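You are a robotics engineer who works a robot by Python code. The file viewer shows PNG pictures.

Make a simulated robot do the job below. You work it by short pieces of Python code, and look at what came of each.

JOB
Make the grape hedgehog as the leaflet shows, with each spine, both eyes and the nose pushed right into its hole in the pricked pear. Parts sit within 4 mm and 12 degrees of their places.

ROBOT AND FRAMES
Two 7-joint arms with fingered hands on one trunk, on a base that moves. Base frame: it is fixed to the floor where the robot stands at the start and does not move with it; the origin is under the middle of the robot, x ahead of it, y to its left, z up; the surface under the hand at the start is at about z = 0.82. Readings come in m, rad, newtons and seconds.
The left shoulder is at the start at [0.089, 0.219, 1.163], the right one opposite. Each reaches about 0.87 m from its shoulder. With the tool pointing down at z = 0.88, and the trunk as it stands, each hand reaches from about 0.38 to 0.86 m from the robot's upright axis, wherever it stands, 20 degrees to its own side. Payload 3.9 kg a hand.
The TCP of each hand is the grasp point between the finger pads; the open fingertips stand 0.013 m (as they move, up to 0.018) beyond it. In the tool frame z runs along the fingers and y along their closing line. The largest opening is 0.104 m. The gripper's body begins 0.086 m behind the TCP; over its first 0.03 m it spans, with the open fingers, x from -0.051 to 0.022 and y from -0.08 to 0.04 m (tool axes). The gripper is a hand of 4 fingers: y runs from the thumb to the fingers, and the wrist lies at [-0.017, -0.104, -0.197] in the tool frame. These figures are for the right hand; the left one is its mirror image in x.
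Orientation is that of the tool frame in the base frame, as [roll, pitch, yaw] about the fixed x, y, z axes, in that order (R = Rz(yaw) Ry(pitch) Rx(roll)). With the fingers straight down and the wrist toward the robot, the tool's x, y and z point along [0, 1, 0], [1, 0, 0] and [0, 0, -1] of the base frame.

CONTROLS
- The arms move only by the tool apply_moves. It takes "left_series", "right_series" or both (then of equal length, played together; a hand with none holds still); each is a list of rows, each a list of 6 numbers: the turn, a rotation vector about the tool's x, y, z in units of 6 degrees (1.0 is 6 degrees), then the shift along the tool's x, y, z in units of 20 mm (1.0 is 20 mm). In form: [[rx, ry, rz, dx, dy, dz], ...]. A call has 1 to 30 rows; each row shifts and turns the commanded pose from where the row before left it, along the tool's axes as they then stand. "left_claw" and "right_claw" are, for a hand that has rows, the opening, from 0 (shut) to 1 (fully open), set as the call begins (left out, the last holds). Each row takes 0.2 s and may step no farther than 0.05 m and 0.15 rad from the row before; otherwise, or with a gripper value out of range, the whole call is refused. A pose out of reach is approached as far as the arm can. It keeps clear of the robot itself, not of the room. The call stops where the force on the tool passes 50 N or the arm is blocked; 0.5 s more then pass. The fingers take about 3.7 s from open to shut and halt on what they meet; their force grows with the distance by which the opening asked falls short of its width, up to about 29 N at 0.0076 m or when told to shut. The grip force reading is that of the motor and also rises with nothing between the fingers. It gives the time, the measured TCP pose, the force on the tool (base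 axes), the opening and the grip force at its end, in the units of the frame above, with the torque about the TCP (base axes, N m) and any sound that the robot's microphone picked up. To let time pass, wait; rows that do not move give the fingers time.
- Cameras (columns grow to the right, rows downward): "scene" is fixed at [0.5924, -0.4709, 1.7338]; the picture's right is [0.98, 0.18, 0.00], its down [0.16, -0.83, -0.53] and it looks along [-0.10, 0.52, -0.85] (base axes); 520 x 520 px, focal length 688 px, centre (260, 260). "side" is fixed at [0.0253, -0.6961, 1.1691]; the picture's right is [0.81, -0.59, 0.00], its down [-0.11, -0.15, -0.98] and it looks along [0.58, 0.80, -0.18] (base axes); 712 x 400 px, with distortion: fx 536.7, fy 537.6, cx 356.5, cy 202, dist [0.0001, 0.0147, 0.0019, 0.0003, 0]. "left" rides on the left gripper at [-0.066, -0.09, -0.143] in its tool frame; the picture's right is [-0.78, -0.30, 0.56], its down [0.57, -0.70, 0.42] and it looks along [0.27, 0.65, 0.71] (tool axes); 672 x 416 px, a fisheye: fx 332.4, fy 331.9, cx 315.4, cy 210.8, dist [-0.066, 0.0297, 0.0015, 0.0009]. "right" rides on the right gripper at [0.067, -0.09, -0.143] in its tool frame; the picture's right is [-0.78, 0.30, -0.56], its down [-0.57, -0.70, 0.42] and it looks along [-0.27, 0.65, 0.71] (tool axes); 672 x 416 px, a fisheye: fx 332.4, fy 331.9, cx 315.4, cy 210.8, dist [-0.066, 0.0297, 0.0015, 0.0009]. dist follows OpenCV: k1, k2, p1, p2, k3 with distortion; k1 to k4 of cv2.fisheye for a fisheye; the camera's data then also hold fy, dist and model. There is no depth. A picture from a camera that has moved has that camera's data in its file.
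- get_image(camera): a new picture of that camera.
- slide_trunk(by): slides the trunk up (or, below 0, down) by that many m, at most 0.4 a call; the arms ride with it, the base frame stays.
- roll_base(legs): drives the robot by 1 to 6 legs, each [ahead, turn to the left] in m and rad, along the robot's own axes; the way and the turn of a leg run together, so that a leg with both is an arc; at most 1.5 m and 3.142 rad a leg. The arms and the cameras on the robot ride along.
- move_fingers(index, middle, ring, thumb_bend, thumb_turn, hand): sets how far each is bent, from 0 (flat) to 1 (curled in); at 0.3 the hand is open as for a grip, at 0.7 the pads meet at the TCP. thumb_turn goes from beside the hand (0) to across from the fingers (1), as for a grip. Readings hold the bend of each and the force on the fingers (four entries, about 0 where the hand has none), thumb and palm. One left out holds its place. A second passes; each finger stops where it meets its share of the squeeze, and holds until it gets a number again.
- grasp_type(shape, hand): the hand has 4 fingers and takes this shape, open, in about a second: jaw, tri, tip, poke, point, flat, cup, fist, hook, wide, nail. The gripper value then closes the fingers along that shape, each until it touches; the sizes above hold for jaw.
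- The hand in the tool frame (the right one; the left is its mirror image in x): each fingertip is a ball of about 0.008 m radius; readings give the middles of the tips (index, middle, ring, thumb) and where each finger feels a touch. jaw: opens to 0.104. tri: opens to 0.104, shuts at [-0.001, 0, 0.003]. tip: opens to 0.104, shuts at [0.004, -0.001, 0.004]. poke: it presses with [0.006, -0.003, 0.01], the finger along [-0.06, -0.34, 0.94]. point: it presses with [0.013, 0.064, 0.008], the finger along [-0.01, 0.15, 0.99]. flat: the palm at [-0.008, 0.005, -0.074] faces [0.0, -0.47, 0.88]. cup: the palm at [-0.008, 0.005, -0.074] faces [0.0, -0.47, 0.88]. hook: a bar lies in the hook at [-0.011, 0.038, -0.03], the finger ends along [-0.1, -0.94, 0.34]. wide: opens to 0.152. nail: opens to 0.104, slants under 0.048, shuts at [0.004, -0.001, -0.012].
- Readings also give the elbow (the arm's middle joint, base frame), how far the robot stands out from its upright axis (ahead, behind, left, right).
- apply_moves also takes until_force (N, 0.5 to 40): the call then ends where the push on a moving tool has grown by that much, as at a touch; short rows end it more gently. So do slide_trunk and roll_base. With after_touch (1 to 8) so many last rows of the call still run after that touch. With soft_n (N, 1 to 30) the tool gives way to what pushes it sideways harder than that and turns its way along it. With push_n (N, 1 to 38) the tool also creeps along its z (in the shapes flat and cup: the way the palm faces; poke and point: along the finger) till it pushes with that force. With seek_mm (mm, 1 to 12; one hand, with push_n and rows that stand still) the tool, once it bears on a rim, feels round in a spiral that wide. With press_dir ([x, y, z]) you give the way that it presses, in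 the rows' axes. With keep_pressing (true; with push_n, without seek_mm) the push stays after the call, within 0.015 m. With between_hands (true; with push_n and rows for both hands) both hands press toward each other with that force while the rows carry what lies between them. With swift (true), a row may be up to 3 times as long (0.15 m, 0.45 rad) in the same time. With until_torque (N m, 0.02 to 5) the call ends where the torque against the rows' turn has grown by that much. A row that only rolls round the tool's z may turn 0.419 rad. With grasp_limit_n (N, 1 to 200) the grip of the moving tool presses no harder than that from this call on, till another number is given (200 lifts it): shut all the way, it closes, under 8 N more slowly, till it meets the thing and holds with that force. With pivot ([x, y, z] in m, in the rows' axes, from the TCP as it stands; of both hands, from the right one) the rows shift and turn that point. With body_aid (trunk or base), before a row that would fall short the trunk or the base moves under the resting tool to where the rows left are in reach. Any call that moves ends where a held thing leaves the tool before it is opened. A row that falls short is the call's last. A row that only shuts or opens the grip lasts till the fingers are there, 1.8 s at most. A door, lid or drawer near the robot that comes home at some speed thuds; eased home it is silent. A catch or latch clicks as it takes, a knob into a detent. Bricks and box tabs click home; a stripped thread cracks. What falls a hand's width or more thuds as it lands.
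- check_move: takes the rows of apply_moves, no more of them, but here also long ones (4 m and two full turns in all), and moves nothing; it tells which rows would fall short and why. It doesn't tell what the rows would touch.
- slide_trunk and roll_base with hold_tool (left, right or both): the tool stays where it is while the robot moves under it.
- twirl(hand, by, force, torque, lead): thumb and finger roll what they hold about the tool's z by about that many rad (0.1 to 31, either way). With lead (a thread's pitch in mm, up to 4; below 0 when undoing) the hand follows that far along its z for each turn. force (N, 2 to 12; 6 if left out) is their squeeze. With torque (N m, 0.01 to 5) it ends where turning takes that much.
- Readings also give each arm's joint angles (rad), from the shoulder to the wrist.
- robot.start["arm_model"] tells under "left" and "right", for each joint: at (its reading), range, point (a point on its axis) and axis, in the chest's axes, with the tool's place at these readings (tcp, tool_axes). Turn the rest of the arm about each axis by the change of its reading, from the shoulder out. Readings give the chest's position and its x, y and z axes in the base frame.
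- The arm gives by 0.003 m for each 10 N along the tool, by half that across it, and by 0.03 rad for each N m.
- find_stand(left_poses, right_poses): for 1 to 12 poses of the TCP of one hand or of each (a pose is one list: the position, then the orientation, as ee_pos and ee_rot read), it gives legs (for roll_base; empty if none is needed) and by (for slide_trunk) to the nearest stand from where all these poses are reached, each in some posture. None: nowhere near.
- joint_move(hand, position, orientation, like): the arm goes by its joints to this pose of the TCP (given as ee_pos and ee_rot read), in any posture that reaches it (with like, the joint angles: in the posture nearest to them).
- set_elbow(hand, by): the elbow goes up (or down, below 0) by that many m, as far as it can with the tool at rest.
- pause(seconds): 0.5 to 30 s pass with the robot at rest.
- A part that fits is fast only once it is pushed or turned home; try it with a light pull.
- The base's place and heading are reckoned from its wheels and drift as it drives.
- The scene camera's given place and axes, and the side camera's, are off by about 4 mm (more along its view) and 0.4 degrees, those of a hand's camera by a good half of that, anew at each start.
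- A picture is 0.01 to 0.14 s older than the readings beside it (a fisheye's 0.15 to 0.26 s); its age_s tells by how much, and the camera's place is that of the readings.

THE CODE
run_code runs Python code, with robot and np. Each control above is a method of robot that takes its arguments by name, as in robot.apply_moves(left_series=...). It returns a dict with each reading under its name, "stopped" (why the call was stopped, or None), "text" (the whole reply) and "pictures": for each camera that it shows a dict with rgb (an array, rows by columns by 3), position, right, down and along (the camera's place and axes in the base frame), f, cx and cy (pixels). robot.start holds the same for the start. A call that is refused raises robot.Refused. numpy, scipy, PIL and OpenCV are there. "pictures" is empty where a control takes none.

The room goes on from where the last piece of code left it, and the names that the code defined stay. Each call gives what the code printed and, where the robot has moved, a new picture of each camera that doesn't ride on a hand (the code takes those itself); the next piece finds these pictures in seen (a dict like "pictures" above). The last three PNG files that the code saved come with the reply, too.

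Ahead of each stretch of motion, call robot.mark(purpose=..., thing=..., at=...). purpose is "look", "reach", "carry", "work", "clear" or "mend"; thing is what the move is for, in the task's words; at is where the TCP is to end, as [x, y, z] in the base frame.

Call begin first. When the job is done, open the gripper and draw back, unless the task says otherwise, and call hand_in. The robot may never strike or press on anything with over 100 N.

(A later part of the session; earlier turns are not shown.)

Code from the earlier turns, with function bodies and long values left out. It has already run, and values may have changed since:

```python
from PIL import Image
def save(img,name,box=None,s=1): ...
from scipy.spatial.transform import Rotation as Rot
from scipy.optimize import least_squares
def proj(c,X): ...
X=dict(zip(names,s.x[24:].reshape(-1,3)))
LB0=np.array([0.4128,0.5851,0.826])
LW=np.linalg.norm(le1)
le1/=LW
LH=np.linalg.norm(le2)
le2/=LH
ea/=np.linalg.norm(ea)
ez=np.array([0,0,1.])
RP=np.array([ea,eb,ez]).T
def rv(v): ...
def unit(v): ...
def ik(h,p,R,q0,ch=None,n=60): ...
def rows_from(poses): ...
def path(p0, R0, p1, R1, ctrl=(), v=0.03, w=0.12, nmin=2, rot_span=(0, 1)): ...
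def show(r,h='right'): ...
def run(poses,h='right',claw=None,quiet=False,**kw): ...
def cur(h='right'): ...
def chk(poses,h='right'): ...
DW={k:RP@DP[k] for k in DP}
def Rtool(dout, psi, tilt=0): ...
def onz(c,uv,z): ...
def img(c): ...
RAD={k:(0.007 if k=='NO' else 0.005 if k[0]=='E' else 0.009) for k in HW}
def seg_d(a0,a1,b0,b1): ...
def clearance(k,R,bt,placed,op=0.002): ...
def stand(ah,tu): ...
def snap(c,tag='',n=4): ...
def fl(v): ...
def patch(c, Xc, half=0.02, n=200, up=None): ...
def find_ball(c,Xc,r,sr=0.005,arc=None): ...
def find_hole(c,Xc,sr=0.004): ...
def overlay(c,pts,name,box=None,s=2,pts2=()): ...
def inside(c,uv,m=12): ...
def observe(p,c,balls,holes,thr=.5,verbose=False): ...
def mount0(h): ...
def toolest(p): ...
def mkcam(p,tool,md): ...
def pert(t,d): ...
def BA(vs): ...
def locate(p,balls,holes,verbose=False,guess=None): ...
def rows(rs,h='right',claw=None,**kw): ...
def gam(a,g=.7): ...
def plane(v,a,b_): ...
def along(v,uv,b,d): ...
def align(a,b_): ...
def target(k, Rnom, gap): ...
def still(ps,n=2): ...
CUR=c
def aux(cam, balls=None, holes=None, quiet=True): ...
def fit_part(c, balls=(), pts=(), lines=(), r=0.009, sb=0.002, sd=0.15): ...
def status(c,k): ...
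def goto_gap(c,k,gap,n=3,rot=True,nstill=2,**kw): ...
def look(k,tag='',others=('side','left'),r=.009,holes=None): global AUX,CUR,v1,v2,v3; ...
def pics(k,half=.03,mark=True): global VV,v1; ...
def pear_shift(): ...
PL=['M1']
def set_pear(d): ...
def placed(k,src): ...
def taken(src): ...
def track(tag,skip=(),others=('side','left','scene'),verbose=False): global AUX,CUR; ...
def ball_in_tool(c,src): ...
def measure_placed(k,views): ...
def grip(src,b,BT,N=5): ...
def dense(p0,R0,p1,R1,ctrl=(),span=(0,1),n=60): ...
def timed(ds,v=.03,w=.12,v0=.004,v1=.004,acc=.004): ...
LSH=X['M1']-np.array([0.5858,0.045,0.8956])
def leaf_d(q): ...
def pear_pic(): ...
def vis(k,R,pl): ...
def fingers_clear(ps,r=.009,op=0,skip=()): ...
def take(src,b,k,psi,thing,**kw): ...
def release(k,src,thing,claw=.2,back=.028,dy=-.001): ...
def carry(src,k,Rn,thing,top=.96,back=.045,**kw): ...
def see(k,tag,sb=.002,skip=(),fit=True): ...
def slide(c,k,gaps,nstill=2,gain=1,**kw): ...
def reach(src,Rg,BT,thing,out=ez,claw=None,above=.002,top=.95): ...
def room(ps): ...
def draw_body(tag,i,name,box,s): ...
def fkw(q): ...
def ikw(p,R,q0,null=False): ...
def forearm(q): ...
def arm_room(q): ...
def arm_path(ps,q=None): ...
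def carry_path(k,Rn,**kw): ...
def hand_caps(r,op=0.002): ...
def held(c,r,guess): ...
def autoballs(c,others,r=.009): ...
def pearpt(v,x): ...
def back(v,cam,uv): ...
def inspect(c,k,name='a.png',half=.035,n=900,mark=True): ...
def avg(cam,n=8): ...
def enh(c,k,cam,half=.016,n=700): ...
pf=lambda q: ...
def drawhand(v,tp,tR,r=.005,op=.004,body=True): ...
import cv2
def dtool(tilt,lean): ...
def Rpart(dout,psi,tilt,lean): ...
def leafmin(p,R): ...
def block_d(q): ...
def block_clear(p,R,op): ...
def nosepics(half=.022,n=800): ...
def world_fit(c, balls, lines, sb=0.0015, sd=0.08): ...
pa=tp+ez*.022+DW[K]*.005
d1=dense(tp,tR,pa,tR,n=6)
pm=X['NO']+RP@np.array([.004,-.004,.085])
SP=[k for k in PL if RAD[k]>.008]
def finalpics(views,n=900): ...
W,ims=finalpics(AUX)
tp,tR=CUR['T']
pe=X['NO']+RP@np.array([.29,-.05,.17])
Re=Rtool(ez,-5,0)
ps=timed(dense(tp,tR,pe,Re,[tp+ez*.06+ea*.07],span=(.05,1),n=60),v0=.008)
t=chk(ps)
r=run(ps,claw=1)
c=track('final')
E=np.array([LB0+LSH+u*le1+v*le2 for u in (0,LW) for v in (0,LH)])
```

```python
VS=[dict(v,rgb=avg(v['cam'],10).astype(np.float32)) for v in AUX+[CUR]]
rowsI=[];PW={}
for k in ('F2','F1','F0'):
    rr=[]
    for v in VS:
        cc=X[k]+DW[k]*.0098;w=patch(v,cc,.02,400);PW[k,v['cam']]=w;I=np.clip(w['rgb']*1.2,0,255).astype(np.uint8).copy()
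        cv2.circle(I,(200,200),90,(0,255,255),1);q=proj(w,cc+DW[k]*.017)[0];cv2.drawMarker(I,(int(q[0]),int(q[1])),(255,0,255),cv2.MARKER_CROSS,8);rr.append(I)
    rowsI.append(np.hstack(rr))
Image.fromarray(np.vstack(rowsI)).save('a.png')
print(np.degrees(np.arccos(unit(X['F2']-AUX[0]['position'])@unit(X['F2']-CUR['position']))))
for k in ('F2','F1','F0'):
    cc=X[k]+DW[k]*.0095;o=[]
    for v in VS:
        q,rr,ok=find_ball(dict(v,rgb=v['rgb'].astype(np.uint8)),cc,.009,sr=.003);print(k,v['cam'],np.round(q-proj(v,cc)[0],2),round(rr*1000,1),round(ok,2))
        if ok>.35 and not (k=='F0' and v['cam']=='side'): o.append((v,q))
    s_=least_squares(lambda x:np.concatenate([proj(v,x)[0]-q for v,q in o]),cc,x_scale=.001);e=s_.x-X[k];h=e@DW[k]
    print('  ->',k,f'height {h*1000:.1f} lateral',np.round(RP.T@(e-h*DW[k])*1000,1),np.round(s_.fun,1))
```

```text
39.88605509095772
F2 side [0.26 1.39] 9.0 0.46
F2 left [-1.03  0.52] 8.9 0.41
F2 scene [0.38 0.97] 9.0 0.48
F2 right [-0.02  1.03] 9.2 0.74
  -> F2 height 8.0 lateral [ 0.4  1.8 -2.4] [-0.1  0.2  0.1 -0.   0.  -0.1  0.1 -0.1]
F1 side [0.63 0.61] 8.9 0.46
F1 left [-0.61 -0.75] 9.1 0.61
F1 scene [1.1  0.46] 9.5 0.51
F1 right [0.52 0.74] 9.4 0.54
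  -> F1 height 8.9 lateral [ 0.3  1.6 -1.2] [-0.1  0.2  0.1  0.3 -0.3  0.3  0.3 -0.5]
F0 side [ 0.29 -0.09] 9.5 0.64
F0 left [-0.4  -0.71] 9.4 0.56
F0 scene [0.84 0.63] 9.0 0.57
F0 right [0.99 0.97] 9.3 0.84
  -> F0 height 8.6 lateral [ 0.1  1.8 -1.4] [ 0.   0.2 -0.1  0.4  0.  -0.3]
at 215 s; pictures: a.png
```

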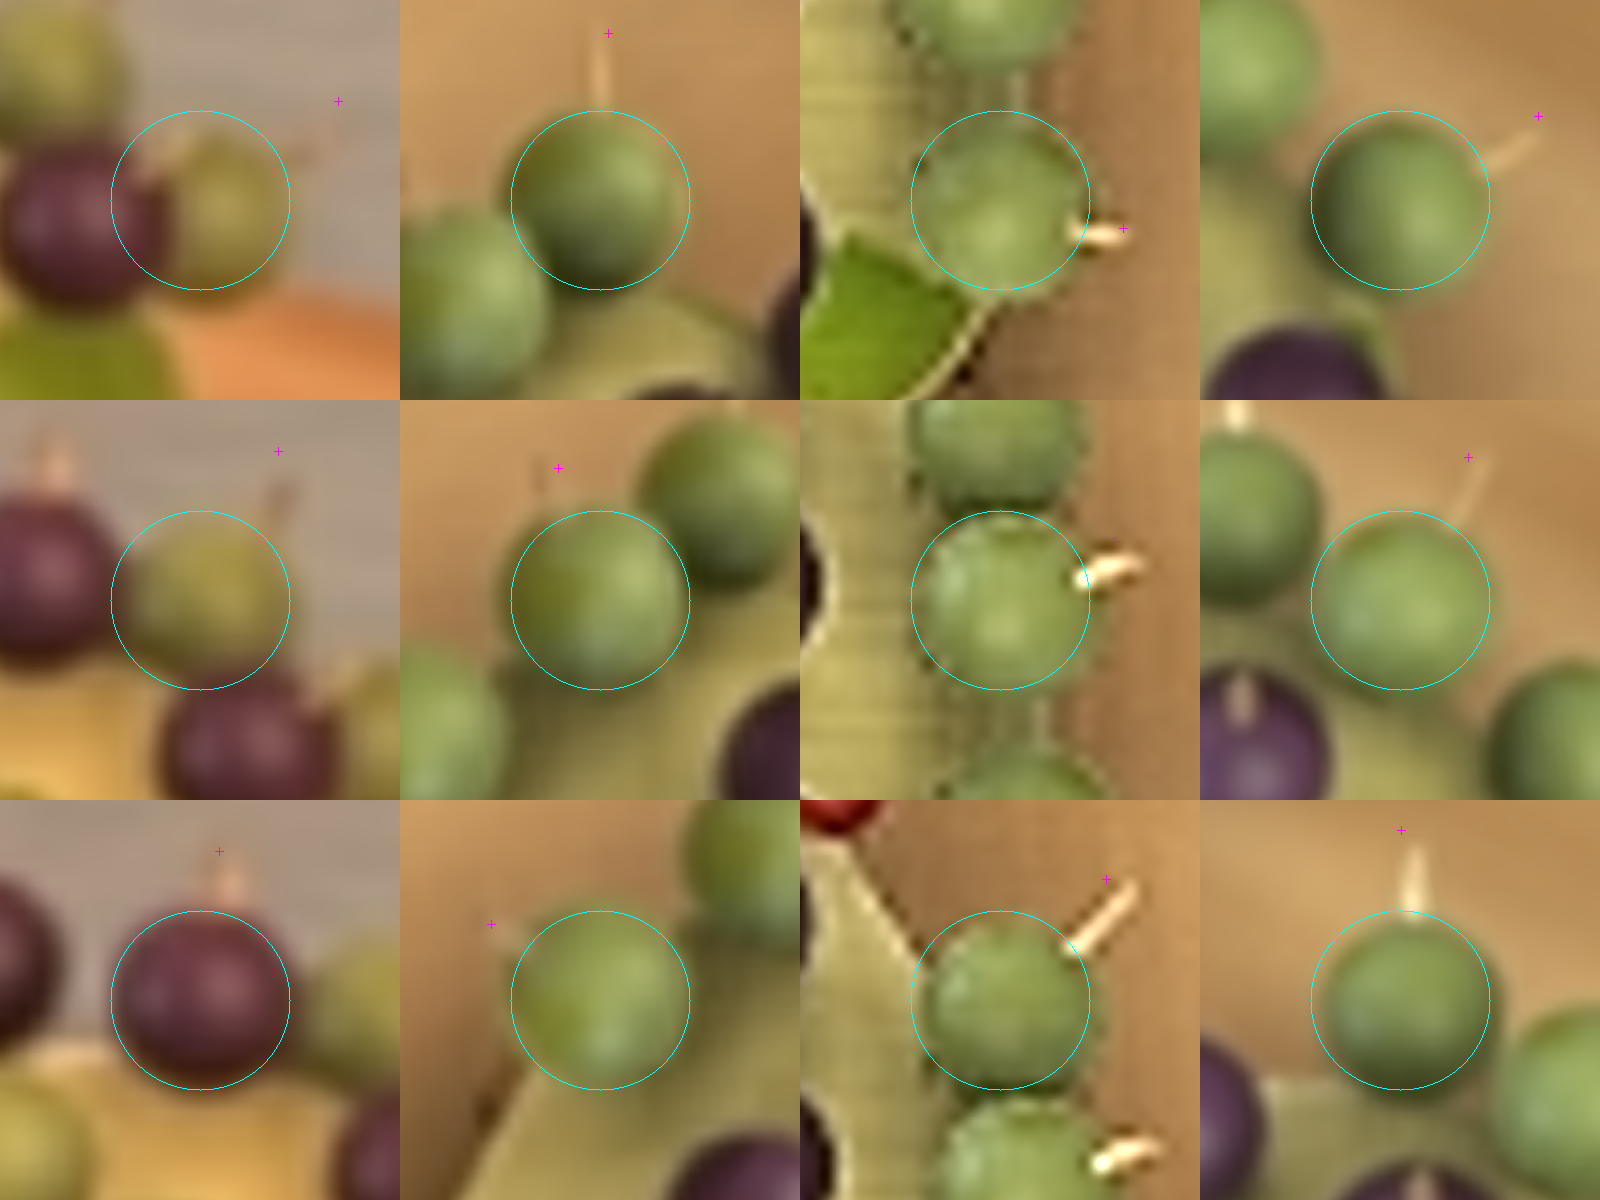

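```python
PP={}
for k in PL:
    cc=X[k]+DW[k]*(RAD[k]+.0003) if k in('F0','F1','F2') else X['p'+k];o=[]
    for v in VS:
        if v['cam']=='side' and k in('F0','EF'): continue
        q,rr,ok=find_ball(dict(v,rgb=v['rgb'].astype(np.uint8)),cc,RAD[k],sr=.003)
        if ok>.35: o.append((v,q))
    PP[k]=least_squares(lambda x:np.concatenate([proj(v,x)[0]-q for v,q in o]),cc,x_scale=.001,loss='soft_l1',f_scale=.3).x
ks=list(PP);A_=np.array([X[k]+DW[k]*(RAD[k]+.0005) for k in ks]);B_=np.array([PP[k] for k in ks])
Rr,_=Rot.align_vectors(B_-B_.mean(0),A_-A_.mean(0));res=B_-B_.mean(0)-Rr.apply(A_-A_.mean(0))
print('rigid refit deg',np.degrees(RP.T@Rr.as_rotvec()).round(1),'mm',(RP.T@(B_.mean(0)-A_.mean(0))*1000).round(1))
print({k:round(float(np.linalg.norm(e))*1000,1) for k,e in zip(ks,res)})
D=lambda a,b:round(float(np.linalg.norm(PP[a]-PP[b]))*1000,1)
for n_,f_ in (('N0','F0'),('N1','F1'),('N2','F2'),('EN','EF')): print(n_,f_,[(m,D(n_,m),D(f_,m)) for m in ('NO','M0','M1','M2')])
```

```text
rigid refit deg [-2.  -0.1  0.2] mm [ 0.   0.2 -1.2]
{'M1': 1.1, 'M0': 1.1, 'M2': 0.8, 'N1': 1.2, 'N2': 0.5, 'N0': 0.6, 'F1': 1.1, 'F2': 1.5, 'F0': 1.1, 'EN': 0.9, 'EF': 0.8, 'NO': 0.7}
N0 F0 [('NO', 78.9, 79.0), ('M0', 32.1, 32.1), ('M1', 40.1, 41.2), ('M2', 59.0, 59.2)]
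N1 F1 [('NO', 100.4, 100.2), ('M0', 41.5, 41.2), ('M1', 30.1, 31.2), ('M2', 40.3, 40.6)]
N2 F2 [('NO', 117.7, 117.3), ('M0', 59.6, 59.8), ('M1', 39.6, 41.3), ('M2', 30.9, 32.0)]
EN EF [('NO', 38.2, 37.9), ('M0', 41.9, 41.6), ('M1', 67.9, 68.1), ('M2', 90.1, 89.9)]
at 215 s; pictures: none, as the robot has not moved
```

Request:
hand_in()

```text
Handed in.
```

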